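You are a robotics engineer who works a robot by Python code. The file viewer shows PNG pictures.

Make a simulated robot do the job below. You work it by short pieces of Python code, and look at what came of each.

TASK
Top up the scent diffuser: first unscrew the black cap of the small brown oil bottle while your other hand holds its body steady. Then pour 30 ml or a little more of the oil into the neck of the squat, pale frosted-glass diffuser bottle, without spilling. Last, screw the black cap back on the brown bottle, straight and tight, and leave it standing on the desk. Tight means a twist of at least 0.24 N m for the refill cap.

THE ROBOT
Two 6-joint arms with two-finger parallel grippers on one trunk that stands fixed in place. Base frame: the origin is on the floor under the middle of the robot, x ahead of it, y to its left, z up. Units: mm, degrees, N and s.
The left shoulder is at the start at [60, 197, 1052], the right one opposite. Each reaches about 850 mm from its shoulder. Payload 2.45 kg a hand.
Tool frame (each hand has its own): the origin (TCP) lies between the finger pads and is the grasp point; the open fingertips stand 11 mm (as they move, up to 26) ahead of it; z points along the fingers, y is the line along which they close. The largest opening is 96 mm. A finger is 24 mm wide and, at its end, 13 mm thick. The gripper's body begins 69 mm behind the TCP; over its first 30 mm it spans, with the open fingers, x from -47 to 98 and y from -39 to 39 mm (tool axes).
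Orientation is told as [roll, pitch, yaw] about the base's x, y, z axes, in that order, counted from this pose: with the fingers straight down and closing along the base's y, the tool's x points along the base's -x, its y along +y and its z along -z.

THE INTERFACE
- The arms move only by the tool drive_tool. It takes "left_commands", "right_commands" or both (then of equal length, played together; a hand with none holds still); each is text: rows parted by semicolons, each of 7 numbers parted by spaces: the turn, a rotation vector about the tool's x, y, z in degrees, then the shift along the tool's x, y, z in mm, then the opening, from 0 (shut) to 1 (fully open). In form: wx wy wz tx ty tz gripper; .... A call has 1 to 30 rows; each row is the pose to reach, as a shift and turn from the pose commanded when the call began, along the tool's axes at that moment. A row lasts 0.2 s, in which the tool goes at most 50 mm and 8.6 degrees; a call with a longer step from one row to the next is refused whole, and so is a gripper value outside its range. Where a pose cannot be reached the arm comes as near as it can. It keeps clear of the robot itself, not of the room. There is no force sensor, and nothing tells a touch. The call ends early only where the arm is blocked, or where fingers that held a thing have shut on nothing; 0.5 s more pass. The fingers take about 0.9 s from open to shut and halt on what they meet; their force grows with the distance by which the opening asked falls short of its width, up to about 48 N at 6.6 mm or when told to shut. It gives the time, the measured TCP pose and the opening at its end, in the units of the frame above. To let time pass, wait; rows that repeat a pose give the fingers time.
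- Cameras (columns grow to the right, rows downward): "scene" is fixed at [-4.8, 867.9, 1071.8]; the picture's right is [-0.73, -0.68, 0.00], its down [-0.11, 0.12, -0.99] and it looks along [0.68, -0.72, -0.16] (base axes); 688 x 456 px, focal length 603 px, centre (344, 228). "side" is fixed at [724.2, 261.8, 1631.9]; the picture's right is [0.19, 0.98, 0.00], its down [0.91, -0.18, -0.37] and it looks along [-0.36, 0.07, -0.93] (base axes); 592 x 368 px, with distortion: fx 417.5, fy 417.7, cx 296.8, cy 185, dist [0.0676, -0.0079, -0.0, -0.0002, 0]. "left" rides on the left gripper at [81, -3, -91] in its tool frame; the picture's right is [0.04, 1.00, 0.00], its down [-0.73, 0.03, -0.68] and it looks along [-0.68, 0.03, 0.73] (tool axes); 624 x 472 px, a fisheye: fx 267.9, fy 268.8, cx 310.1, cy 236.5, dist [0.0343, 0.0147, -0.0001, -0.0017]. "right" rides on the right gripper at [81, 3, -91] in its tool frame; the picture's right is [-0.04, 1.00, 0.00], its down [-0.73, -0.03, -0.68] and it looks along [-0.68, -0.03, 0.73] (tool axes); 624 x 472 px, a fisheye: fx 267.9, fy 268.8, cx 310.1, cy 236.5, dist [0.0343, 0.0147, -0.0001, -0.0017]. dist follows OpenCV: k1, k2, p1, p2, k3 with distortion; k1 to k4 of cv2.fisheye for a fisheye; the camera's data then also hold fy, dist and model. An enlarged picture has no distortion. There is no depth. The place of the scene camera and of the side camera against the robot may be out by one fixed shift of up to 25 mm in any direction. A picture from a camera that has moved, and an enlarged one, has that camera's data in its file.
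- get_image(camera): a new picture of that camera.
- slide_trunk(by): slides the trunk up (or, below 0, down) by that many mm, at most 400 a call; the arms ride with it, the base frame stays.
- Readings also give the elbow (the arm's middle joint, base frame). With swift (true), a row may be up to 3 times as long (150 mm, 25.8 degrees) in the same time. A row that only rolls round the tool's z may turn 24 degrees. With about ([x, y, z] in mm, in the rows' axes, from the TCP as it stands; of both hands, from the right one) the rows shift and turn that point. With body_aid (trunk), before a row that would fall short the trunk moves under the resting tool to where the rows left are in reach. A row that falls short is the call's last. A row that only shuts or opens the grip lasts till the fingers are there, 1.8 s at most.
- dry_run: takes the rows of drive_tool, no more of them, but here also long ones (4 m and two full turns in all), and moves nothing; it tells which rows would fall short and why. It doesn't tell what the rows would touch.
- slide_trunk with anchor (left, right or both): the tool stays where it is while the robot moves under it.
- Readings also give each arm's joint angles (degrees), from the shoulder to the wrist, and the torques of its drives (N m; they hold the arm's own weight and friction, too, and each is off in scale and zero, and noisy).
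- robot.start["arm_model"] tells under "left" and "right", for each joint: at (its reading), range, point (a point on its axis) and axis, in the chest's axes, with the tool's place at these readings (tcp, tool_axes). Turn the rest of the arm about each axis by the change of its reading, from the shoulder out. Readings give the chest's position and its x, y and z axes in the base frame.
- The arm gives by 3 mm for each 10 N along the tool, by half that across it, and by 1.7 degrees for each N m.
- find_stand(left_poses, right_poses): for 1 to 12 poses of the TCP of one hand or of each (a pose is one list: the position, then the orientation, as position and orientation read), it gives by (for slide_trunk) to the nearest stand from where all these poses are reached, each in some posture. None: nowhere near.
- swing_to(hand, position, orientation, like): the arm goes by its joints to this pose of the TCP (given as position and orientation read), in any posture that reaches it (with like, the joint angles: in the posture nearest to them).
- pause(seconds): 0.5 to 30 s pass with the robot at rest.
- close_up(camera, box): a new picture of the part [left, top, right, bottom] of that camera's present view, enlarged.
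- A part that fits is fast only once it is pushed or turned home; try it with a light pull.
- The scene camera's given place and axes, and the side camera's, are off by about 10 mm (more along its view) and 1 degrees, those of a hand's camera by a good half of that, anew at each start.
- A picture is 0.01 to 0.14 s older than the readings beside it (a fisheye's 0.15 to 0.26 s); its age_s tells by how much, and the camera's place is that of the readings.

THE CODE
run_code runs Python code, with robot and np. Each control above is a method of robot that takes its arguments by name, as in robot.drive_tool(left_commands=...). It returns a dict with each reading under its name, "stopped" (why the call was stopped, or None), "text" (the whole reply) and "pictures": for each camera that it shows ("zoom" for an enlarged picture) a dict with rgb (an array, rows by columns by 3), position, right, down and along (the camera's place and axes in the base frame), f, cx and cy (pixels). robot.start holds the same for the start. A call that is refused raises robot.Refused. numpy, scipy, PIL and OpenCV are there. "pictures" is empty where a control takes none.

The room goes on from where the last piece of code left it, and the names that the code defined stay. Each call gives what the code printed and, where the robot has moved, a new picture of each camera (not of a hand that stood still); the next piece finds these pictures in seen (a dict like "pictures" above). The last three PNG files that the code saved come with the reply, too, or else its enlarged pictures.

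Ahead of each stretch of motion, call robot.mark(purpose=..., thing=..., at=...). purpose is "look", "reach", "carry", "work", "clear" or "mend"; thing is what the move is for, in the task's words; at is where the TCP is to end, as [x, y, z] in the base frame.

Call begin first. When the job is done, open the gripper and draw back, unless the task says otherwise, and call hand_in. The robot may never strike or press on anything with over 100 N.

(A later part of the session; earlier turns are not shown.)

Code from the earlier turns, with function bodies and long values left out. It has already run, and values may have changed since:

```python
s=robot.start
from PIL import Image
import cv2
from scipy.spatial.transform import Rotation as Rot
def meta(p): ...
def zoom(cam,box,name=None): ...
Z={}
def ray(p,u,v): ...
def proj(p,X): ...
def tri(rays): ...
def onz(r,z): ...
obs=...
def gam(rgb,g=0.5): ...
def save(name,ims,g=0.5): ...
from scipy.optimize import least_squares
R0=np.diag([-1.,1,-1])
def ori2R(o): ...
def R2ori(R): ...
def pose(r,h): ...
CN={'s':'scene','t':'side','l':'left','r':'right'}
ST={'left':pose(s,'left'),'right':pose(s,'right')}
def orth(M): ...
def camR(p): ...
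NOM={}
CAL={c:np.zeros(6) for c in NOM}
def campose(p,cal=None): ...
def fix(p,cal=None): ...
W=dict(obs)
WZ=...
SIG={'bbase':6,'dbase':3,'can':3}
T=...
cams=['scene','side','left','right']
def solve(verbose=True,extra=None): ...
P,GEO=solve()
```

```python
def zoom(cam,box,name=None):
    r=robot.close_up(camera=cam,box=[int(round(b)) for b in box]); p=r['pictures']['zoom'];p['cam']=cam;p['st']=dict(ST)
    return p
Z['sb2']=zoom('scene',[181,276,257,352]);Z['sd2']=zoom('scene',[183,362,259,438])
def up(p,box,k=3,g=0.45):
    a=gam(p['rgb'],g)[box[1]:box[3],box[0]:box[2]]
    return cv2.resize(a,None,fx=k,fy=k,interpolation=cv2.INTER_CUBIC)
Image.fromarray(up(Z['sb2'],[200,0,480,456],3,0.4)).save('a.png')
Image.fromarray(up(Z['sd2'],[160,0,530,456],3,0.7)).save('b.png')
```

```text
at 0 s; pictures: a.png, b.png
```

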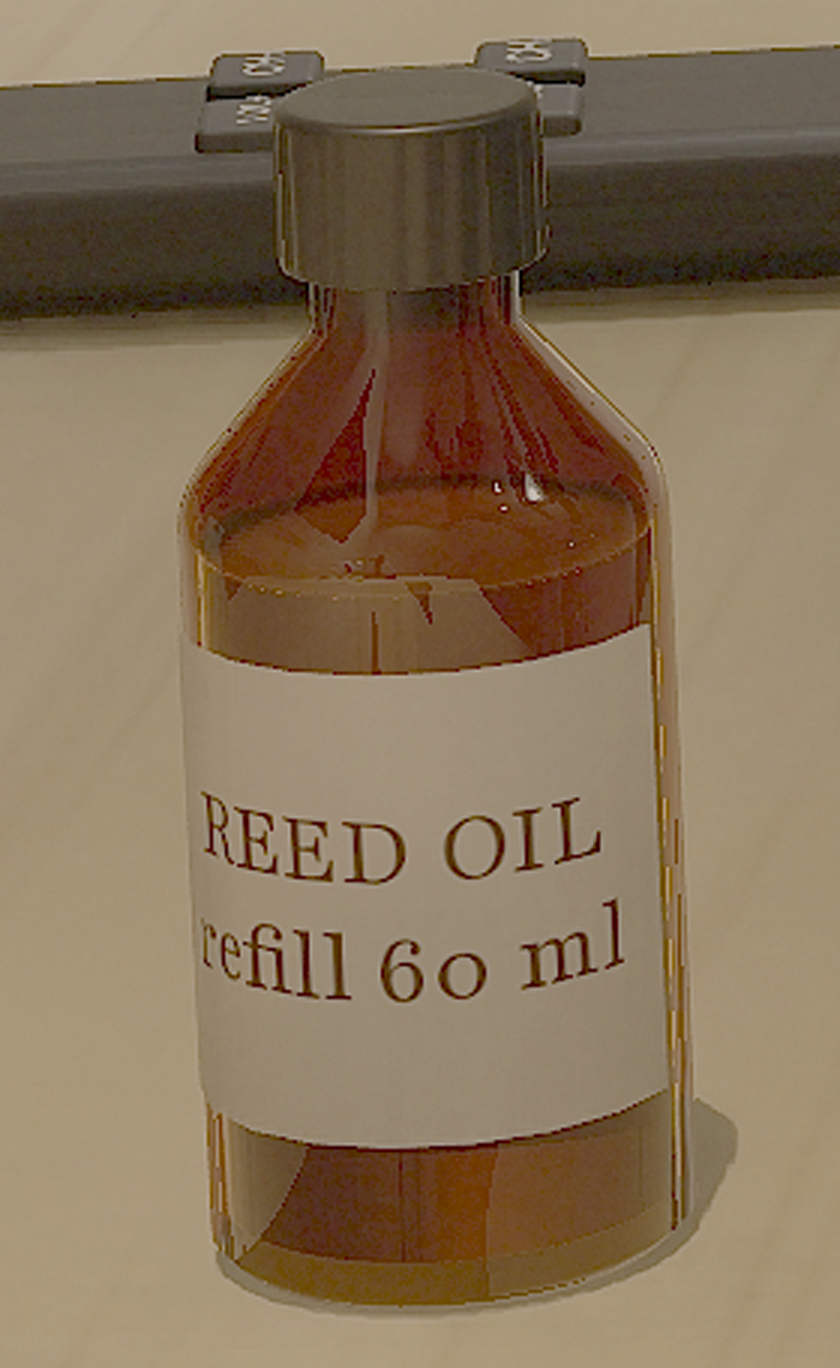

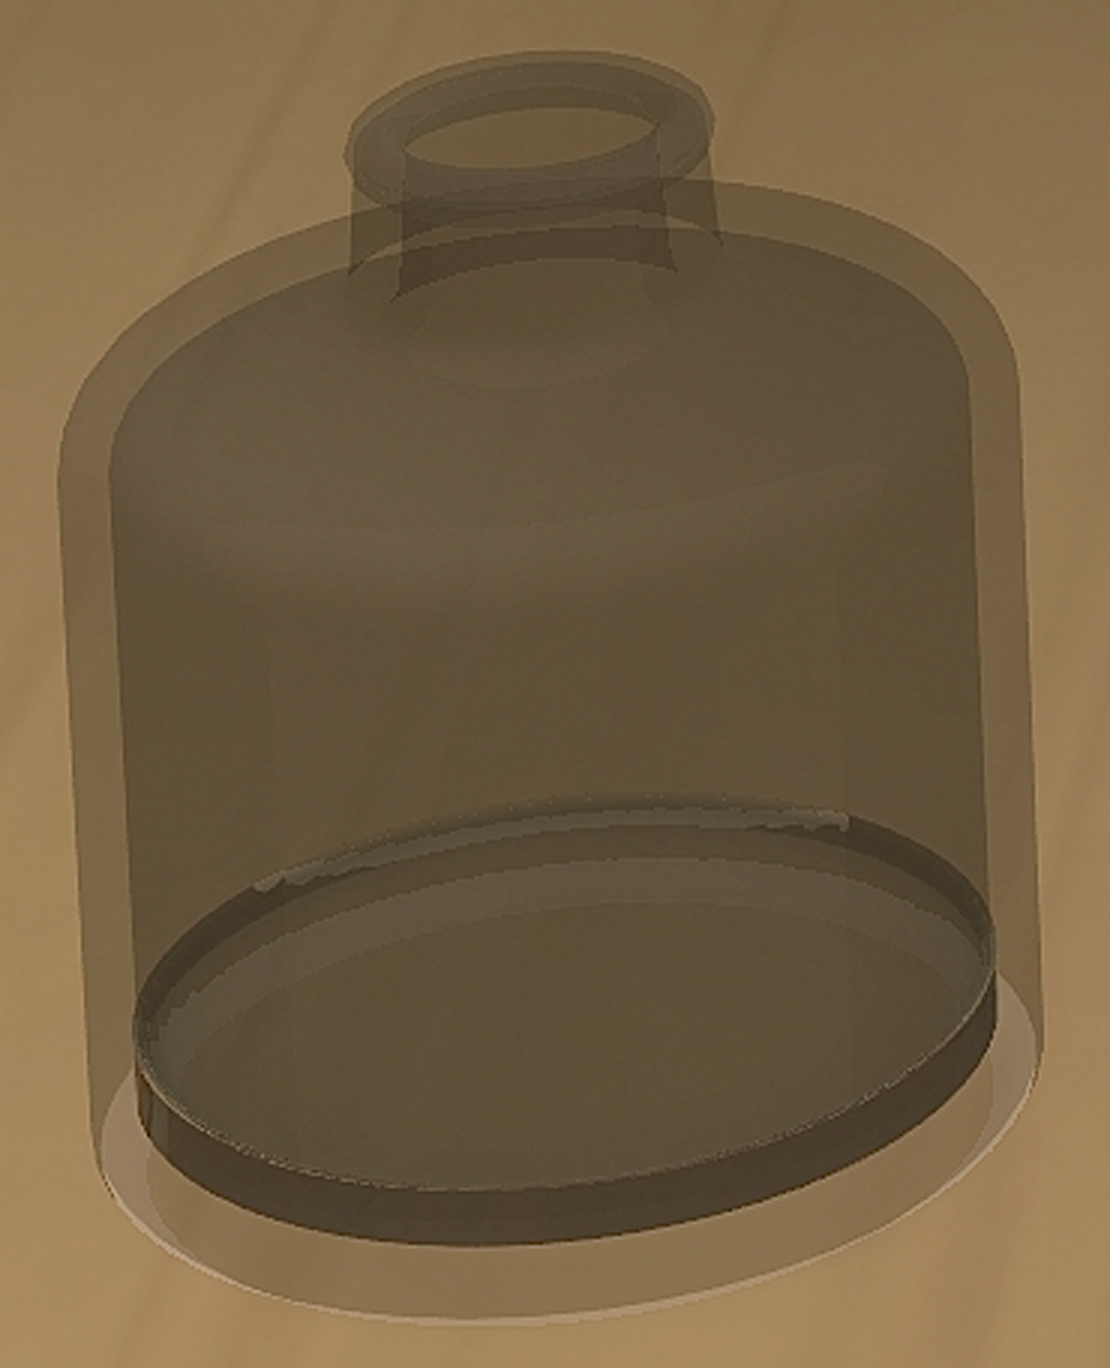

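```python
DZ=747.5
def sil(p,uv,c,ax=np.array([0,0,1.])):
    # silhouette pt -> (signed radius,height) w.r.t. axis through c
    o,d=ray(fix(p),*uv);n=np.cross(d,ax);n/=np.linalg.norm(n)
    r=(o-c)@n
    sol=np.linalg.lstsq(np.stack([d,-ax],1),c+r*n-o,rcond=None)[0]
    return round(r,2),round(sol[1],2)
def oncyl(p,uv,c,r,near=True):
    o,d=ray(fix(p),*uv);q=(o-c)[:2];a=d[:2]@d[:2];b=2*q@d[:2];cc=q@q-r*r
    t=(-b+(-1 if near else 1)*np.sqrt(b*b-4*a*cc))/(2*a);return round((o+t*d)[2]-c[2],2)
B0=np.array([*P['cap'][:2],DZ]);D0=np.array([*P['mouth'][:2],DZ])
cb=lambda u,v:(200+(u+.5)/3-.5,(v+.5)/3-.5);cd=lambda u,v:(160+(u+.5)/3-.5,(v+.5)/3-.5)
for n,uv in dict(capL=(273,125),capR=(543,110),capLb=(277,260),capRb=(549,245),neckL=(308,320),neckR=(522,305),shL=(190,475),shR=(655,450),sh2L=(178,520),sh2R=(668,495),botL=(212,1235),botR=(694,1200),liqL=(190,540),liqR=(651,515),inbL=(228,1200),inbR=(672,1160)).items(): print(n,sil(Z['sb2'],cb(*uv),B0))
print('liq front',oncyl(Z['sb2'],cb(420,591),B0,17.3),'back',oncyl(Z['sb2'],cb(420,474),B0,17.3,False),'floor',oncyl(Z['sb2'],cb(445,1260),B0,17.3),'base',oncyl(Z['sb2'],cb(445,1306),B0,18),'label',oncyl(Z['sb2'],cb(425,673),B0,18.8),oncyl(Z['sb2'],cb(440,1147),B0,18.8),'capbot',oncyl(Z['sb2'],cb(412,291),B0,10.3))
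for n,uv in dict(rimL=(344,155),rimR=(716,118),inL=(404,150),inR=(659,127),nkL=(352,260),nkR=(718,230),shL=(58,480),shR=(1020,385),siL=(109,480),siR=(970,395),bL=(93,1140),bR=(1043,1050),lqL=(134,1040),lqR=(995,945)).items(): print(n,sil(Z['sd2'],cd(*uv),D0))
print('liq front',oncyl(Z['sd2'],cd(560,1187),D0,25),'back',oncyl(Z['sd2'],cd(570,798),D0,25,False),'floor',oncyl(Z['sd2'],cd(563,1244),D0,25),'base',oncyl(Z['sd2'],cd(565,1324),D0,27.5))
for k,uv in [('sb2',cb(407,98)),('sd2',cd(530,122))]: print(proj(fix(Z[k]),P['cap' if k=='sb2' else 'mouth']),uv)
S0={c:dict(s['pictures'][c],cam=c,st=dict(ST)) for c in cams}
print('edge',[onz(ray(fix(S0['side']),*uv),DZ) for uv in [(245,367),(400,122),(478,0)]])
print('kettle',onz(ray(fix(S0['side']),535,128),DZ),onz(ray(fix(S0['side']),498,125),DZ))
print('mug',onz(ray(fix(S0['scene']),70,333),DZ))
print('TV corner',tri([ray(fix(S0['scene']),170,137),ray(fix(S0['left']),440,398)]), 'TVlogo',tri([ray(fix(S0['scene']),83,132),ray(fix(S0['right']),488,372)]))
```

```text
capL (np.float64(-10.44), np.float64(90.54))
capR (np.float64(10.22), np.float64(90.61))
capLb (np.float64(-10.52), np.float64(79.71))
capRb (np.float64(10.34), np.float64(79.72))
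neckL (np.float64(-8.33), np.float64(74.73))
neckR (np.float64(8.11), np.float64(74.98))
shL (np.float64(-17.76), np.float64(62.87))
shR (np.float64(18.0), np.float64(62.69))
sh2L (np.float64(-18.81), np.float64(59.31))
sh2R (np.float64(18.9), np.float64(58.98))
botL (np.float64(-18.34), np.float64(0.8))
botR (np.float64(19.2), np.float64(0.8))
liqL (np.float64(-17.95), np.float64(57.63))
liqR (np.float64(17.54), np.float64(57.42))
inbL (np.float64(-17.0), np.float64(3.57))
inbR (np.float64(17.58), np.float64(4.24))
liq front 57.37 back 56.84 floor 3.41 base -0.07 label 51.26 13.13 capbot 79.33
rimL (np.float64(-10.36), np.float64(60.1))
rimR (np.float64(10.36), np.float64(60.49))
inL (np.float64(-7.04), np.float64(60.07))
inR (np.float64(7.16), np.float64(60.19))
nkL (np.float64(-10.14), np.float64(53.81))
nkR (np.float64(10.27), np.float64(53.76))
shL (np.float64(-26.77), np.float64(42.65))
shR (np.float64(27.01), np.float64(43.29))
siL (np.float64(-23.99), np.float64(42.28))
siR (np.float64(24.17), np.float64(42.84))
bL (np.float64(-26.41), np.float64(2.74))
bR (np.float64(27.26), np.float64(2.45))
lqL (np.float64(-23.91), np.float64(8.46))
lqR (np.float64(24.69), np.float64(9.11))
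liq front 9.11 back 8.41 floor 5.73 base 2.29
[[336.07  33.19]] (335.33333333333337, 32.333333333333336)
[[336.46  42.28]] (336.33333333333337, 40.333333333333336)
edge [array([714.72, 161.86, 747.5 ]), array([270.98, 600.67, 747.5 ]), array([-37.66, 904.2 , 747.5 ])]
kettle [352.25 893.1  747.5 ] [326.95 816.25 747.5 ]
mug [893.24 527.21 747.5 ]
TV corner (array([ 553.3 ,  552.73, 1071.88]), [30.1, 30.1]) TVlogo (array([ 926.11,  471.27, 1043.73]), [3.3, 3.3])
at 0 s; pictures: none, as the robot has not moved
```

```python
AM=s['arm_model']
def rv(v): return Rot.from_rotvec(np.radians(v)).as_matrix()
def fk(h,q,cz=1050.8,pts=False):
    m=AM[h];R=np.eye(3);t=np.zeros(3);PP=[];AX=[]
    for i in range(7):
        p=np.array(m['point'][i]);a=np.array(m['axis'][i])
        PP.append(R@p+t+[0.7,0.1,cz]);AX.append(R@a)
        if i==2: continue
        Ri=rv(a/np.linalg.norm(a)*(q[i]-m['at'][i]))
        t=t+R@(p-Ri@p);R=R@Ri
    Rt=R@orth(np.array(m['tool_axes']).T);tt=R@np.array(m['tcp'])+t+[0.7,0.1,cz]
    return (Rt,tt,np.array(PP),np.array(AX)) if pts else (Rt,tt)
def ik(h,R,t,q0,cz=1050.8,it=60):
    q=np.array(q0,float);rg=np.array(AM[h]['range']);idx=[0,1,3,4,5,6]
    for _ in range(it):
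        Rt,tt,PP,AX=fk(h,q,cz,True)
        e=np.concatenate([t-tt,200*Rot.from_matrix(R@Rt.T).as_rotvec()])
        if np.linalg.norm(e)<0.05:break
        J=np.array([np.concatenate([np.cross(AX[i],tt-PP[i]),200*AX[i]]) for i in idx]).T
        dq=np.degrees(J.T@np.linalg.solve(J@J.T+4*np.eye(6),e));dq*=min(1,15/np.abs(dq).max())
        q[idx]+=dq;q=np.clip(q,rg[:,0],rg[:,1])
    return q,np.linalg.norm(e)
def Rside(az,pit):
    # fingers point toward azimuth az, pit deg below horizontal, camera (tool x) on top
    a,p=np.radians([az,pit]);z=np.array([np.cos(a)*np.cos(p),np.sin(a)*np.cos(p),-np.sin(p)])
    x=np.array([np.cos(a)*np.sin(p),np.sin(a)*np.sin(p),np.cos(p)]);return np.stack([x,np.cross(z,x),z],1)
def allik(h,R,t,cz,n=40):
    rg=np.array(AM[h]['range']);out=[];rs=np.random.RandomState(0)
    for _ in range(n):
        q,e=ik(h,R,t,rs.uniform(rg[:,0],rg[:,1]),cz,80)
        if e<0.2 and not any(np.abs(q-o).max()<2 for o in out): out.append(q)
    return out
print(fk('left',s['left_joint angles']))
for cz in [1050,900,750]:
  for az in [0,20,45,70]:
    print(cz,az,[np.round(q).astype(int).tolist() for q in allik('left',Rside(az,12),B0+[0,0,42],cz,20)])
```

```text
(array([[-1.,  0.,  0.],
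       [ 0.,  1.,  0.],
       [-0.,  0., -1.]]), array([ 425.54,  458.14, 1068.66]))
1050 0 [[33, 67, 0, 85, 145, 54, -4]]
1050 20 [[25, 68, 0, 89, -2, -63, 162]]
1050 45 [[14, 75, 0, 79, -146, 70, -28], [14, 75, 0, 79, 34, -70, 152]]
1050 70 [[8, 88, 0, 49, -115, 77, -46], [8, 88, 0, 49, 65, -77, 134]]
900 0 [[27, 45, 0, 97, 147, 45, -1]]
900 20 [[19, 46, 0, 102, 5, -53, 158]]
900 45 [[8, 53, 0, 92, -138, 66, -36], [8, 53, 0, 92, 42, -66, 144]]
900 70 [[2, 66, 0, 67, -110, 79, -51], [2, 66, 0, 67, 70, -79, 129]]
750 0 [[21, 28, 0, 97, 141, 28, 11], [21, 28, 0, 97, -39, -28, -169]]
750 20 [[12, 29, 0, 101, -162, 36, -33], [12, 29, 0, 101, 18, -36, 147]]
750 45 [[2, 37, 0, 91, -125, 58, -54], [2, 37, 0, 91, 55, -58, 126]]
750 70 [[-3, 52, 0, 66, -104, 79, -67], [-3, 52, 0, 66, 76, -79, 113]]
at 0 s; pictures: none, as the robot has not moved
```

```python
from scipy.spatial.transform import Slerp
CMD={'left':(ori2R([0,0,0]),np.array(s['left_position'])),'right':(ori2R([0,0,0]),np.array(s['right_position']))}
GR={'left':1.0,'right':1.0};LAST=s
def rows(h,path):
    Rc,tc=CMD[h];out=[]
    for R,t,g in path:
        w=np.degrees(Rot.from_matrix(Rc.T@R).as_rotvec());d=Rc.T@(t-tc)
        out.append(' '.join('%.3f'%v for v in [*w,*d])+' %.4f'%g)
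    return '; '.join(out)
def steps(h,path):
    R,t=CMD[h];a=[];b=[]
    for R2,t2,g in path:
        a.append(np.degrees(Rot.from_matrix(R.T@R2).magnitude()));b.append(np.linalg.norm(t2-t));R,t=R2,t2
    return round(max(a),2),round(max(b),1),len(path)
def upd(r):
    global LAST
    LAST=r
    for h in('left','right'):
        if h+'_position' in r: ST[h]=pose(r,h)
def show(r,hs=('left','right')):
    print('t',r['t'],'stopped',r['stopped'],'chest',r.get('chest position'))
    for h in hs:
        print(h,r[h+'_position'],r[h+'_orientation'],'w',r[h+'_gripper_width'],'| cmd',CMD[h][1],R2ori(CMD[h][0]),'\n   q',r[h+'_joint angles'],'tau',r[h+'_joint torques'])
def drive(left=None,right=None,quiet=False,**kw):
    a={}
    if left: a['left_commands']=rows('left',left)
    if right: a['right_commands']=rows('right',right)
    r=robot.drive_tool(**a,**kw)
    for h,p in(('left',left),('right',right)):
        if p: CMD[h]=(p[-1][0].copy(),np.array(p[-1][1],float));GR[h]=p[-1][2]
    upd(r)
    if not quiet: show(r)
    if r['stopped']: print(r['text'])
    return r
def dry(left=None,right=None):
    a={}
    if left: a['left_commands']=rows('left',left)
    if right: a['right_commands']=rows('right',right)
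    return robot.dry_run(**a)['text']
def ease(n,ramp=3):
    v=np.ones(n)
    for i in range(min(ramp,n//2)): v[i]=v[-1-i]=(i+1)/(ramp+1)
    if n//2<ramp and n%2: v[n//2]=(n//2+1)/(ramp+1)
    return np.cumsum(v)/v.sum()
def sample(f,dang=8.2,dpos=40,ramp=2,nmin=2):
    U=np.linspace(0,1,401);Q=[f(u) for u in U]
    c=np.concatenate([[0],np.cumsum([max(np.degrees(Rot.from_matrix(a[0].T@b[0]).magnitude())/dang,np.linalg.norm(b[1]-a[1])/dpos,1e-6) for a,b in zip(Q,Q[1:])])])
    n=nmin
    while np.diff(np.r_[0,ease(n,ramp)]).max()*c[-1]>1: n+=1
    return [f(u) for u in np.interp(ease(n,ramp)*c[-1],c,U)]
def sm(u,a=0,b=1):
    x=np.clip((u-a)/(b-a),0,1);return x*x*(3-2*x)
def trace(h,path,q=None,cz=None,every=1,pr=True):
    q=np.array(LAST[h+'_joint angles'] if q is None else q,float);cz=cz or LAST['chest position'][2]
    for i,(R,t,g) in enumerate(path):
        q,e=ik(h,R,t,q,cz);PP=fk(h,q,cz,True)[2]
        if pr and(i%every==0 or i==len(path)-1): print(i,np.round(t),np.round(q),'e%.1f'%e,'wr',np.round(PP[5]),'el',np.round(PP[3]))
    return q
AZG,PG,HG=2,10,44
RG=Rside(AZG,PG);TG=B0+[0,0,HG]-5*RG[:,2]
hd=np.array([np.cos(np.radians(AZG)),np.sin(np.radians(AZG)),0])
TPRE=TG-62*hd+[0,0,18]
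t0=CMD['left'][1].copy()
def f1(u):
    az=-180+(180+AZG)*u;pit=90+(PG-90)*sm(u,0.05,1.0)
    t=t0+(TPRE-t0)*u
    return Rside(az,pit),t,1-0.2*u
p1=sample(f1,8.4);print(steps('left',p1));q=trace('left',p1,every=2)
print(dry(left=p1))
print('work');
for az in[-30,-45,-60,-90]:
    print(az,ik('left',Rside(az,10),np.array([450,110,930.]),q)[0])
print('pour')
for az in[-123,-90,-60]:
  for pit in [75,100]:
    R=Rside(az,pit);print(az,pit,ik('left',R,P['mouth']+[0,0,12]-R@[46,0,5],[24,13,0,84,-19,74,60])[0])
print('right',ik('right',ori2R([0,0,0]),np.array([450,110,990.]),s['right_joint angles']))
```

```text
(np.float64(8.1), np.float64(14.5), 27)
0 [ 428.  457. 1061.] [ 24.  14.   0.  85. -19.  73. -17.] e0.0 wr [ 428.  457. 1283.] el [ 166.  350. 1333.]
2 [ 442.  452. 1042.] [ 24.  17.   0.  85. -19.  71.  -2.] e0.0 wr [ 444.  453. 1264.] el [ 181.  353. 1325.]
4 [ 460.  447. 1020.] [ 23.  23.   0.  80. -19.  74.  14.] e0.0 wr [ 472.  455. 1241.] el [ 209.  359. 1307.]
6 [476. 442. 999.] [ 24.  30.   0.  72. -15.  79.  27.] e0.0 wr [ 502.  470. 1218.] el [ 241.  367. 1280.]
8 [491. 438. 979.] [27. 37.  0. 62. -8. 86. 37.] e0.0 wr [ 523.  496. 1191.] el [ 267.  379. 1246.]
10 [506. 433. 960.] [30. 44.  0. 54.  1. 90. 46.] e0.0 wr [ 531.  527. 1159.] el [ 282.  393. 1212.]
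12 [521. 429. 941.] [34. 48.  0. 51. 12. 90. 54.] e0.0 wr [ 524.  556. 1122.] el [ 286.  408. 1186.]
14 [535. 424. 923.] [38. 49.  0. 55. 24. 85. 58.] e0.0 wr [ 503.  576. 1081.] el [ 278.  423. 1174.]
16 [549. 420. 904.] [42. 49.  0. 64. 37. 75. 57.] e0.0 wr [ 474.  581. 1036.] el [ 266.  435. 1172.]
18 [564. 415. 885.] [44. 48.  0. 75. 54. 65. 49.] e0.0 wr [441. 568. 989.] el [ 257.  444. 1171.]
20 [580. 411. 865.] [45. 49.  0. 87. 77. 57. 34.] e0.0 wr [413. 535. 941.] el [ 255.  448. 1165.]
22 [596. 406. 844.] [ 44.  52.   0.  96. 105.  57.  13.] e0.0 wr [396. 486. 898.] el [ 266.  445. 1151.]
24 [613. 401. 822.] [ 40.  57.   0. 102. 133.  63.  -5.] e0.0 wr [396. 424. 862.] el [ 291.  429. 1130.]
26 [622. 398. 810.] [ 36.  60.   0. 103. 146.  67. -11.] e0.0 wr [403. 390. 849.] el [ 308.  415. 1119.]
left hand would fall short: row 27 (row 27: joint 4 at its end (1 is at the shoulder); short by 2.0 mm and 47.0 degrees; another posture of the arm reaches the last pose; with body_aid the robot looks for a place from which the rows are in reach)
work
-30 [ 13.81  44.7    0.   147.   143.35  84.9  -29.66]
-45 [ 21.3   40.51   0.   144.92 120.18  68.94 -20.47]
-60 [ 23.9   39.53   0.   134.17  96.43  62.    -4.04]
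-90 [ 21.29  45.65   0.   109.01  58.3   71.45  24.89]
pour
-123 75 [ 40.42  76.22   0.     6.04 -10.55  98.95  16.51]
-123 100 [ 37.21  46.36   0.    68.4  -26.51  45.96  34.19]
-90 75 [45.   64.48  0.   29.26 -3.61 82.72 45.35]
-90 100 [ 37.5   45.94   0.    69.16 -31.27  49.99  69.78]
-60 75 [47.8  49.96  0.   59.96  0.96 59.94 70.5 ]
-60 100 [ 37.63  45.41   0.    70.26 -32.06  54.58  99.95]
right (array([-41.34,  48.61,   0.  ,  80.1 , -16.37,  65.77,  50.01]), np.float64(0.0018013884048082996))
at 0 s; pictures: scene, side
```

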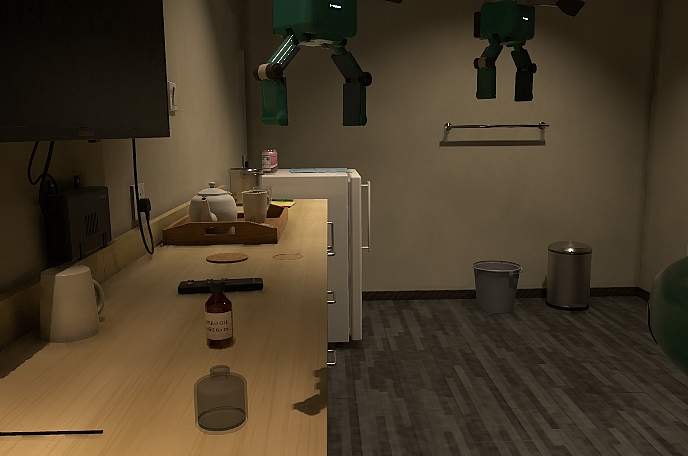

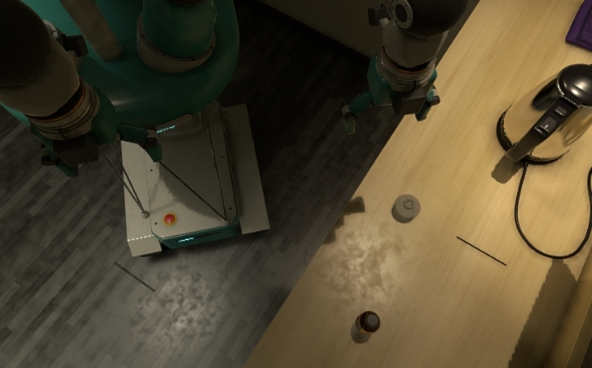

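```python
def rows(h,path):
    Rc,tc=CMD[h];out=[];wp=np.zeros(3)
    for R,t,g in path:
        w=np.degrees(Rot.from_matrix(Rc.T@R).as_rotvec());n=np.linalg.norm(w)
        if n>1e-6:
            w=min([w/n*(n+k*360) for k in(-2,-1,0,1)],key=lambda v:np.linalg.norm(v-wp))
        wp=w;d=Rc.T@(t-tc)
        out.append(' '.join('%.3f'%v for v in [*w,*d])+' %.4f'%g)
    return '; '.join(out)
print(dry(left=p1))
print(dry(left=p1+[(RG,TG,0.8)]))
```

```text
every row is in reach
every row is in reach
at 0 s; pictures: scene, side
```

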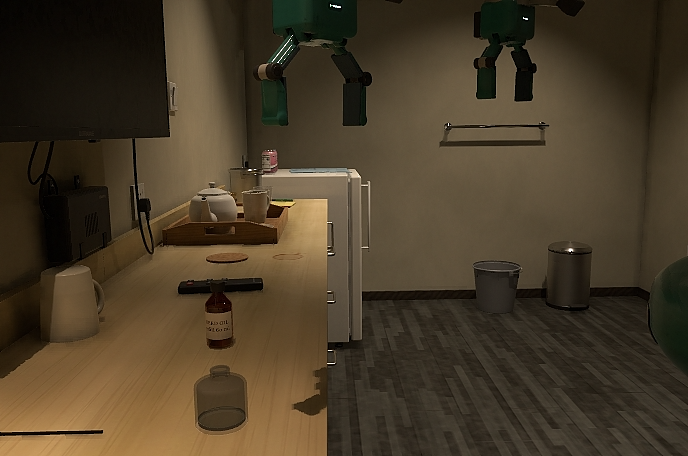

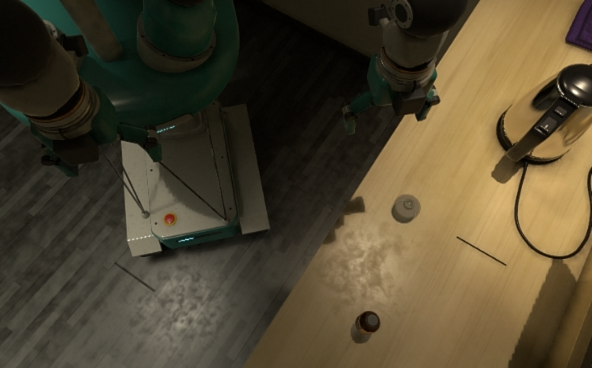

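```python
robot.mark(purpose='reach',thing='small brown oil bottle',at=TG.round(1).tolist())
r=drive(left=p1)
print(r['text'])
print({c:meta(p) for c,p in r['pictures'].items() if c=='left'})
print(ST['left'][1]+ST['left'][0]@[81,-3,-91])
```

```text
t 6.5 stopped None chest [0.8, 0.1, 1050.8]
left [621.2, 397.6, 814.6] [0.6, 79.9, -177.5] w 76.8 | cmd [621.56 398.06 810.37] [   0.   80. -178.] 
   q [36.0, 58.9, 0.0, 103.4, 146.4, 66.1, -10.4] tau [-5.02, -16.66, 0.07, -3.5, -0.26, 1.45, 0.02]
right [431.9, 73.7, 1103.4] [0.0, 0.2, 0.0] w 95.9 | cmd [ 431.8   73.6 1103. ] [0. 0. 0.] 
   q [-43.2, 37.8, 0.0, 75.0, -14.6, 81.6, 47.1] tau [-4.95, -13.17, -0.71, -7.5, -0.03, -0.12, 0.02]
t: 6.5
left_position: [621.2, 397.6, 814.6]
left_orientation: [0.6, 79.9, -177.5]
left_gripper_width: 76.8
left_joint angles: [36.0, 58.9, 0.0, 103.4, 146.4, 66.1, -10.4]
left_joint torques: [-5.02, -16.66, 0.07, -3.5, -0.26, 1.45, 0.02]
left_elbow: [306.6, 415.1, 1124.0]
right_position: [431.9, 73.7, 1103.4]
right_orientation: [0.0, 0.2, 0.0]
right_gripper_width: 95.9
right_joint angles: [-43.2, 37.8, 0.0, 75.0, -14.6, 81.6, 47.1]
right_joint torques: [-4.95, -13.17, -0.71, -7.5, -0.03, -0.12, 0.02]
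right_elbow: [228.4, -130.7, 1334.0]
left joints allow a turn about the tool's z of: [160.0, -180.0]
trunk travel left (down, up): [-527.0, 63.0]
chest position: [0.8, 0.1, 1050.8]
chest axes: [[1.0, 0.0002, -0.0006], [-0.0002, 1.0, 0.0], [0.0006, 0.0, 1.0]]
{}
[545.75 398.26 910.3 ]
at 6 s; pictures: scene, left, side
```

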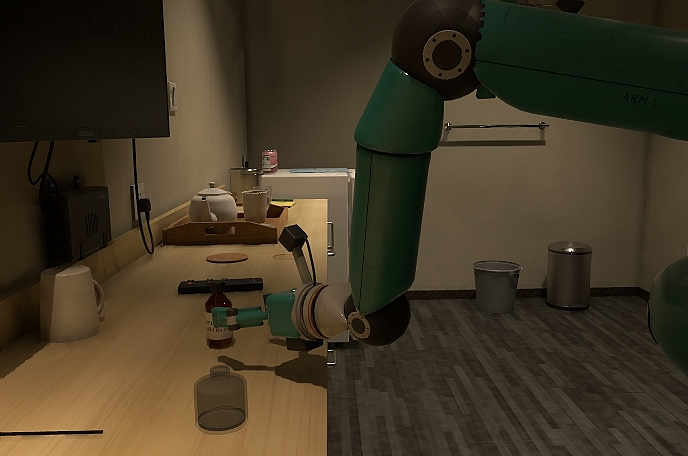

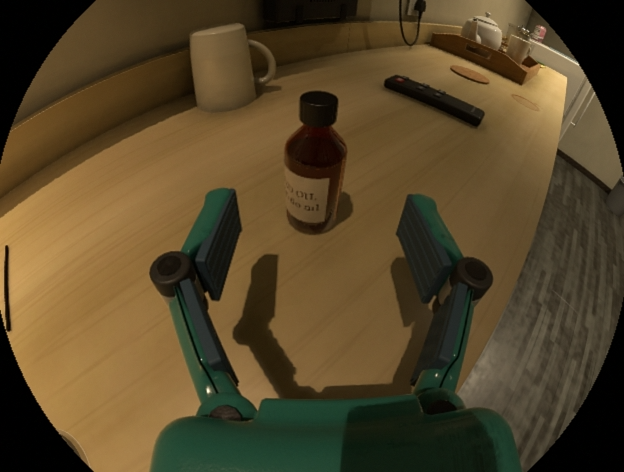

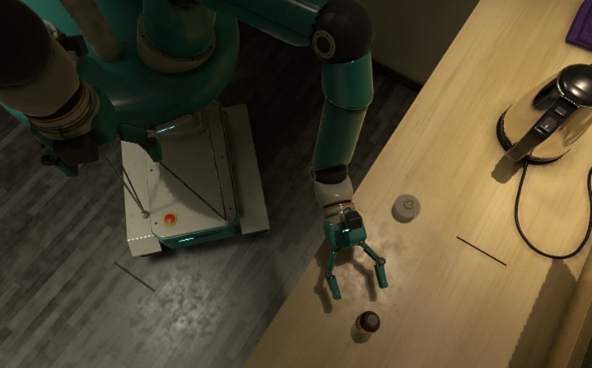

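```python
print(meta(seen['left']))
Z['l4']=zoom('left',[240,85,395,240]);Z['s4']=zoom('scene',[195,220,345,365]);Z['t4']=zoom('side',[310,200,400,310]);Z['l5']=zoom('left',[375,10,575,130])
def over(p,pts,col=(255,0,0),g=0.5,img=None,rad=1):
    im=gam(p['rgb'],g).copy() if img is None else img
    for u,v in proj(fix(p),pts):
        if abs(u)<5000 and abs(v)<5000: cv2.circle(im,(int(round(u)),int(round(v))),rad,col,-1) if rad else im.__setitem__((slice(max(0,int(round(v))),max(0,int(round(v))+1)),slice(max(0,int(round(u))),max(0,int(round(u))+1))),col)
    return im
def circ(c,r,ax=(0,0,1),n=36):
    ax=np.array(ax,float);ax/=np.linalg.norm(ax);a=np.cross(ax,[0.3,0.9,0.1]);a/=np.linalg.norm(a);b=np.cross(ax,a)
    th=np.linspace(0,2*np.pi,n,endpoint=False);return np.array(c)+r*(np.outer(np.cos(th),a)+np.outer(np.sin(th),b))
def bottle(c,ax=np.array([0,0,1.]),cap=True):
    return np.vstack([circ(c+ax*h,r,ax) for r,h in [(18.85,1),(18.85,59.5),(8.2,75)]+([(10.4,79.5),(10.4,91)] if cap else [(8.2,90)])])
save('a.png',[over(Z['l4'],bottle(B0)),gam(Z['l5']['rgb'])],1);save('b.png',[Z['s4'],Z['t4']])
```

```text
{'position': array([547.8, 401.4, 909.9]), 'right': array([ 0.04, -1.  ,  0.04]), 'down': array([-0.8 , -0.06, -0.6 ]), 'along': array([ 0.6 , -0.01, -0.8 ]), 'f': 267.9, 'cx': 310.1, 'cy': 236.5, 'fy': 268.8, 'dist': array([ 0.03,  0.01, -0.  , -0.  ]), 'model': 'fisheye', 'age_s': 0.161, 'rgb': (472, 624, 3)}
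at 6 s; pictures: a.png, b.png
```

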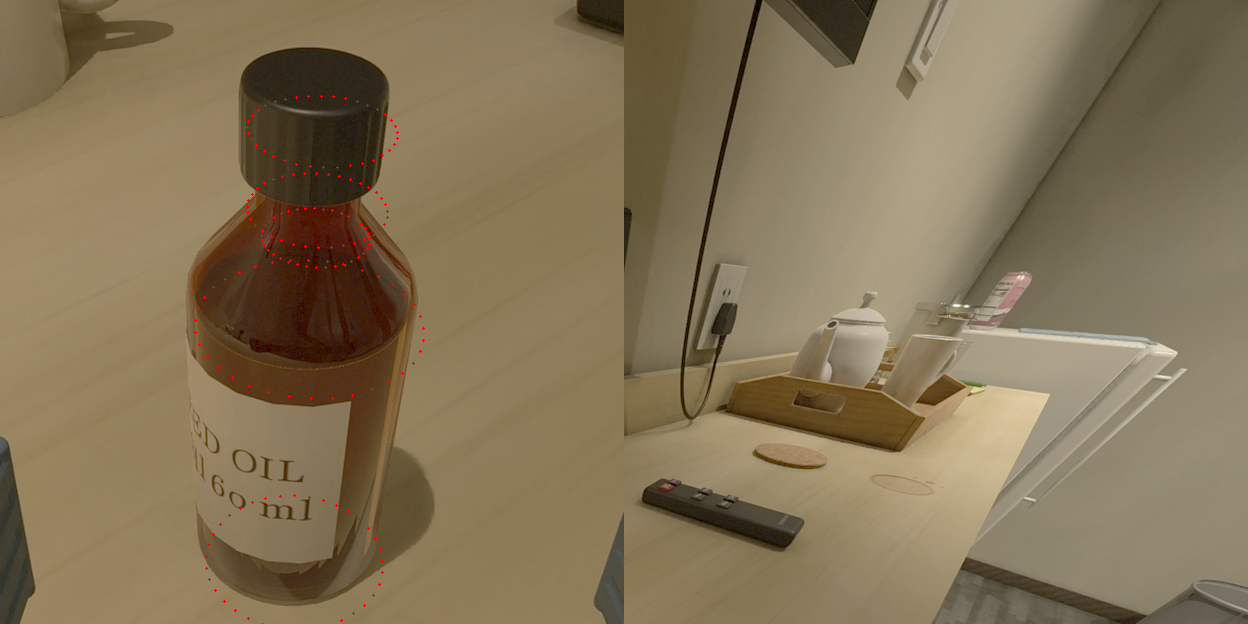

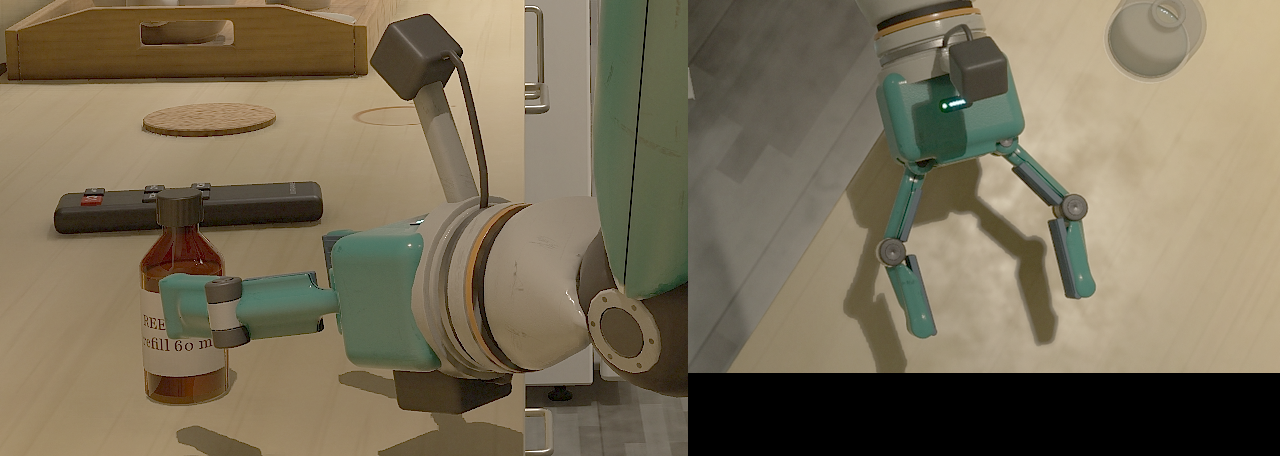

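```python
np.set_printoptions(precision=2,suppress=True,linewidth=200)
print(np.degrees(Rot.from_matrix((ST['left'][0]@NOM['left'][0]).T@camR(seen['left'])).as_rotvec()))
print('fk',fk('left',LAST['left_joint angles'])[1])
W['cap']['l4']=(314,79);W['bbase']['l4']=(289,541)
W['on']['l5']=(666-624,487);W['coaster']['l5']=(790-624,454);W['ring']['l5']=(902-624,484);W['dcorner']['l5']=(1049.5-624,393.5);W['knob']['l5']=(870-624,297);W['can']['l5']=(1016-624,273)
Z['l6']=zoom('left',[140,175,270,305]);Z['l7']=zoom('left',[380,180,510,310]);Z['s5']=zoom('scene',[205,280,319,356]);Z['t5']=zoom('side',[315,243,400,304])
def fing(h,st=None,w=None,dz=None):
    R,t=(st or ST)[h];w=LAST[h+'_gripper_width'] if w is None else w
    if dz is None: dz=np.sqrt(55**2-(w/2+13-23)**2)-39.8
    o=[]
    for sy in(-1,1):
        o+=[[sx*11.6,sy*w/2,z+dz] for sx in(-1,1) for z in np.linspace(-32,10.7,6)]
        o+=list(circ([12.4,sy*(w/2+13),-35.4+dz],4,(1,0,0),8))+[[12.4,sy*(w/2+13),-35.4+dz]]
    return t+np.array(o)@R.T
save('a.png',[over(Z['l6'],fing('left')),over(Z['l7'],fing('left'))],1);save('b.png',[over(Z['s5'],fing('left')),over(Z['t5'],fing('left'))],1)
```

```text
[-0.16  0.03 -0.08]
fk [622.55 398.41 816.62]
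at 6 s; pictures: a.png, b.png
```

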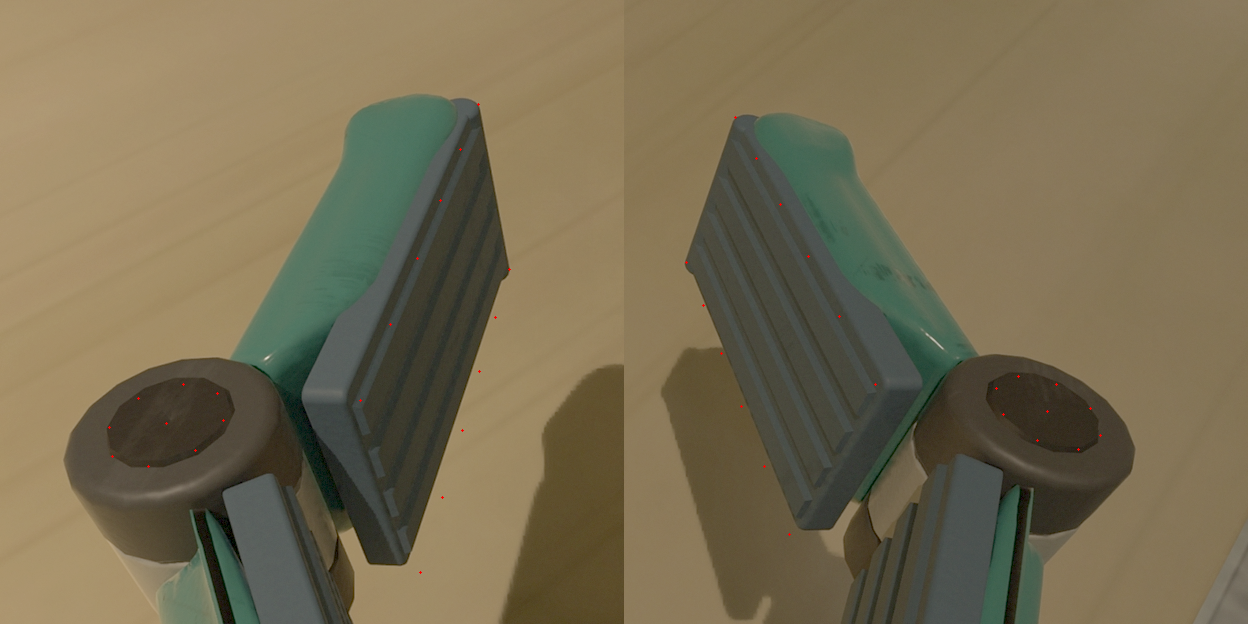

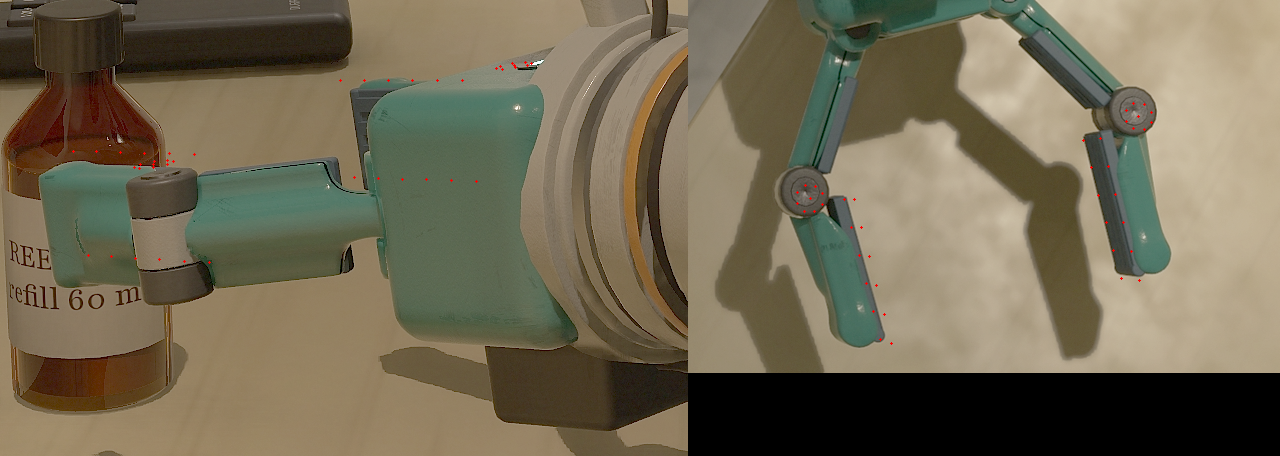

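```python
for pic,h,sy,pts in [('l6','left',-1,[(477,103),(510,272),(346,402),(405,564),(170,422)]),('l7','left',1,[(736-624,118),(685-624,266),(885-624,386),(798-624,528),(1046-624,412)])]:
    for (kind,sx),uv in zip([('tip',1),('tip',-1),('base',1),('base',-1),('disc',1)],pts): T.append((pic,h,kind,sx,sy,uv))
T+=[('s5','left','disc',1,1,(161,173)),('s5','left','tip',1,-1,(351,89)),('t5','left','disc',1,-1,(805-688,190.5)),('t5','left','disc',1,1,(1133.5-688,109.5))]
def skey(p,h): return (h,)+tuple(np.round(p['st'][h][1],1))+tuple(np.round(p['st'][h][0][0],2))
SE={}
def stpose(p,h,se=None):
    R,t=p['st'][h];e=(SE if se is None else se).get(skey(p,h))
    return (R,t) if e is None else (rv(e[:3])@R,t+e[3:])
def campose(p,cal=None,se=None):
    cal=cal or CAL;c=p['cam'];R,t=NOM[c]
    t=t+cal[c][3:];R=R@rv(cal[c][:3])
    if c in('left','right'):
        Rt,tt=stpose(p,c,se);return Rt@R,tt+Rt@t
    return R,t
def fix(p,cal=None,se=None):
    R,t=campose(p,cal,se);q=dict(p);q.update(position=t,right=R[:,0],down=R[:,1],along=R[:,2]);return q
for k in Z: Z[k]['w']={'left':76.8 if k in('l4','s4','t4','l5','l6','l7','s5','t5') else 95.9,'right':95.9}
def zoom(cam,box,name=None):
    r=robot.close_up(camera=cam,box=[int(round(b)) for b in box]); p=r['pictures']['zoom'];p['cam']=cam;p['st']=dict(ST);p['w']={h:LAST[h+'_gripper_width'] for h in('left','right')}
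    return p
GEO=np.array([11.6,10.7,-32,12.4,13,-35.4,747.5,10.4,55,23])
def toolpt(kind,sx,sy,w,g=None):
    a,zt,zb,kx,ky,kz,_,ab,L,y0=GEO if g is None else g
    dz=np.sqrt(L**2-(w/2+ky-y0)**2)-np.sqrt(L**2-(47.95+ky-y0)**2)
    return np.array({'tip':[sx*a,sy*(w/2+.3),zt+dz],'base':[sx*ab,sy*(w/2+.6),zb+dz],'disc':[sx*kx,sy*(w/2+ky),kz+dz]}[kind])
def solve(verbose=True,sp=1.0,sa=0.2):
    global GEO
    names=list(W)
    keys=sorted({skey(Z[k],Z[k]['cam']) for n in W for k in W[n] if Z[k]['cam'] in('left','right')}|{skey(Z[t[0]],t[1]) for t in T}|{skey(Z[t[0]],Z[t[0]]['cam']) for t in T if Z[t[0]]['cam'] in('left','right')})
    X0=[tri([ray(fix(Z[k]),*uv) for k,uv in W[n].items()])[0] for n in names]
    ng=len(GEO);i1=24+ng;i2=i1+6*len(keys)
    x0=np.concatenate([np.concatenate([CAL[c] for c in cams]),GEO,np.zeros(6*len(keys)),np.ravel(X0)])
    def res(x,lab=None):
        cal={c:x[6*i:6*i+6] for i,c in enumerate(cams)};g=x[24:i1];dz=g[6];se=dict(zip(keys,x[i1:i2].reshape(-1,6)));P=dict(zip(names,x[i2:].reshape(-1,3)))
        F={}
        def G(k):
            if k not in F:F[k]=fix(Z[k],cal,se)
            return F[k]
        r=[]
        def add(l,v):
            r.append(np.atleast_1d(v))
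            if lab is not None: lab.append((l,np.round(v,1)))
        for n in names:
            for k,uv in W[n].items():
                add((n,k),(proj(G(k),P[n])[0]-uv)/SIG.get(n,1.2))
            if n in WZ: add((n,'z'),(P[n][2]-WZ[n][1]-(dz if WZ[n][0]=='desk' else 0))/(0.5 if WZ[n][0]=='desk' else 2))
        for pic,h,kind,sx,sy,uv in T:
            R,t=stpose(Z[pic],h,se);add((pic,kind,sx,sy),(proj(G(pic),t+R@toolpt(kind,sx,sy,Z[pic]['w'][h],g))[0]-uv)/(1.5 if kind=='disc' else 2.5))
        add('vert',(P['cap']-P['bbase'])[:2]/0.3);add('vert',(P['mouth']-P['dbase'])[:2]/0.3)
        add('geo',[(g[1]-10.7)/0.5,(g[8]-55)/5,(g[9]-23)/5,(g[8]-np.sqrt(g[8]**2-(47.95+g[4]-g[9])**2)-15)/0.7])
        for c in cams: add(c,cal[c]/np.array([1,1,1,18,18,18] if c in('scene','side') else [.6,.6,.6,6,6,6]))
        for k in keys: add(k,se[k]/np.array([sa]*3+[sp]*3))
        return np.concatenate(r)
    o=least_squares(res,x0,loss='soft_l1',x_scale='jac',max_nfev=40);x=o.x
    lab=[];res(x,lab)
    for i,c in enumerate(cams): CAL[c]=x[6*i:6*i+6]
    GEO=x[24:i1];SE.update(dict(zip(keys,x[i1:i2].reshape(-1,6))))
    P=dict(zip(names,x[i2:].reshape(-1,3)))
    if verbose:
        print('cost',o.cost,len(o.fun),len(x));print(CAL);print('geom',GEO)
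        for k in keys: print(k[0],np.array(k[1:4]),SE[k])
        for n in names[:4]: print(n,P[n])
        print([l for l in lab if np.max(np.abs(l[1]))>1.8])
    return P
WZ['dbase']=('desk',1.5);WZ['bbase']=('desk',1)
P=solve()
```

```text
cost 1030.0213661162497 264 100
{'scene': array([  0.03,  -0.41,   0.2 ,  -2.98,   5.53, -22.23]), 'side': array([  0.32,  -0.03,   0.51,  -6.22,   3.17, -30.62]), 'left': array([ 0.71, -0.13,  0.26, -7.94, -5.11, 11.18]), 'right': array([0.96, 0.51, 0.36, 0.04, 5.47, 0.74])}
geom [ 11.87  10.59 -31.66  12.89  12.38 -35.54 750.4   11.18  53.83  22.94]
left [ 425.   457.8 1065. ] [ 0.06 -0.06  0.03 -1.16 -0.97  1.08]
left [621.2 397.6 814.6] [ 0.18  0.22 -0.15  0.53 -0.2  -3.4 ]
right [ 431.8   73.6 1103. ] [-0.12 -0.3   0.01  0.33  1.77  0.15]
cap [686.7  401.56 842.2 ]
bbase [686.72 401.59 751.53]
mouth [486.33 539.29 810.89]
dbase [486.18 539.45 751.84]
[(('lF1', 'base', 1, -1), array([ 2.1, -0.9])), (('lF2', 'tip', 1, 1), array([ 2. , -1.3])), (('rF1', 'tip', 1, -1), array([-1.9, -0.7])), (('rF1', 'tip', -1, -1), array([-1.9, -1.3])), (('rF2', 'base', 1, 1), array([-1.9,  0.9])), (('tR', 'disc', -1, 1), array([-2. , -0.4])), (('l6', 'tip', -1, -1), array([-1.9, -0.3])), (('l6', 'base', 1, -1), array([ 3.1, -0.1])), (('l6', 'base', -1, -1), array([2.8, 1.5])), (('s5', 'disc', 1, 1), array([233.5, -57.2])), (('s5', 'tip', 1, -1), array([-112.5,   34.2])), (('t5', 'disc', 1, -1), array([218.7, -42. ])), (('t5', 'disc', 1, 1), array([-217.5,   64.5])), ('left', array([ 1.2, -0.2,  0.4, -1.3, -0.9,  1.9])), (('left', np.float64(621.2), np.float64(397.6), np.float64(814.6), np.float64(0.18), np.float64(0.03), np.float64(0.98)), array([ 0.9,  1.1, -0.7,  0.5, -0.2, -3.4]))]
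at 6 s; pictures: none, as the robot has not moved
```

```python
T[-4:]=[(a,b,c,d,-e,f) for a,b,c,d,e,f in T[-4:]]
P=solve(sp=1.5)
```

```text
cost 62.022335588973576 264 100
{'scene': array([  0.06,  -0.4 ,   0.32,  -1.62,   5.74, -22.78]), 'side': array([  0.21,   0.04,   0.56,  -6.19,   2.47, -30.52]), 'left': array([ 0.62, -0.13,  0.26, -7.76, -5.13, 11.08]), 'right': array([0.87, 0.46, 0.37, 0.28, 5.62, 0.63])}
geom [ 11.89  10.49 -31.81  12.87  12.56 -35.61 750.39  11.21  53.87  23.1 ]
left [ 425.   457.8 1065. ] [ 0.09 -0.07  0.    0.3  -1.27  0.88]
left [621.2 397.6 814.6] [ 0.04  0.44 -0.04 -1.8  -0.24 -0.4 ]
right [ 431.8   73.6 1103. ] [-0.08 -0.35 -0.03  1.15  1.82 -0.51]
cap [688.53 401.47 842.83]
bbase [688.51 401.5  751.43]
mouth [488.39 539.21 810.67]
dbase [488.27 539.39 751.78]
[(('cap', 'l4'), array([1.2, 1.9])), (('lF1', 'base', 1, -1), array([ 2.4, -0.8])), (('lF2', 'tip', 1, 1), array([ 1.9, -1.4])), (('rF2', 'base', 1, 1), array([-2.4,  1. ])), (('l6', 'base', 1, -1), array([ 3.3, -0.1])), (('l6', 'base', -1, -1), array([3. , 1.5])), (('l7', 'base', 1, 1), array([-1.9,  0.5])), (('s5', 'disc', 1, -1), array([1.4, 2.1])), (('left', np.float64(621.2), np.float64(397.6), np.float64(814.6), np.float64(0.18), np.float64(0.03), np.float64(0.98)), array([ 0.2,  2.2, -0.2, -1.2, -0.2, -0.3]))]
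at 6 s; pictures: none, as the robot has not moved
```

```python
DZ=750.4;B0=np.array([*P['cap'][:2],DZ]);D0=np.array([*P['mouth'][:2],DZ])
CMD['left']=(CMD['left'][0],np.array([620.5,397.7,814.2]))
HG=42;TG=B0+[0,0,HG]-5*hd
ta=CMD['left'][1].copy()
def f2(u):
    t=ta+(TG-ta)*u;t[2]=ta[2]+(TG[2]-ta[2])*(1-(1-u)**2);return RG,t,0.8-0.15*u
p2=sample(f2,dpos=18);print(steps('left',p2))
robot.mark(purpose='reach',thing='small brown oil bottle',at=TG.round(1).tolist())
r=drive(left=p2+[(RG,TG,0.0)])
Z['l8']=zoom('left',[225,30,405,330]);Z['s8']=zoom('scene',[170,265,300,360]);Z['t8']=zoom('side',[320,285,410,360])
save('a.png',[over(Z['l8'],bottle(B0)),over(Z['s8'],np.vstack([bottle(B0),fing('left')])),over(Z['t8'],np.vstack([bottle(B0),fing('left')]))],1)
```

```text
(np.float64(0.0), np.float64(16.9), 6)
t 9.1 stopped None chest [0.6, 0.0, 1050.8]
left [684.1, 401.2, 791.4] [0.2, 80.0, -177.9] w 36.0 | cmd [683.53 401.3  792.4 ] [   0.   80. -178.] 
   q [32.6, 66.7, 0.0, 86.5, 147.6, 57.9, -6.1] tau [-5.73, -17.27, -0.14, -4.68, -0.07, 1.33, -0.07]
right [431.7, 73.6, 1103.4] [0.0, 0.2, 0.0] w 95.9 | cmd [ 431.8   73.6 1103. ] [0. 0. 0.] 
   q [-43.2, 37.8, 0.0, 75.0, -14.6, 81.5, 47.1] tau [-4.76, -13.48, -0.76, -7.36, 0.01, -0.16, 0.0]
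at 9 s; pictures: scene, left, side, a.png
```

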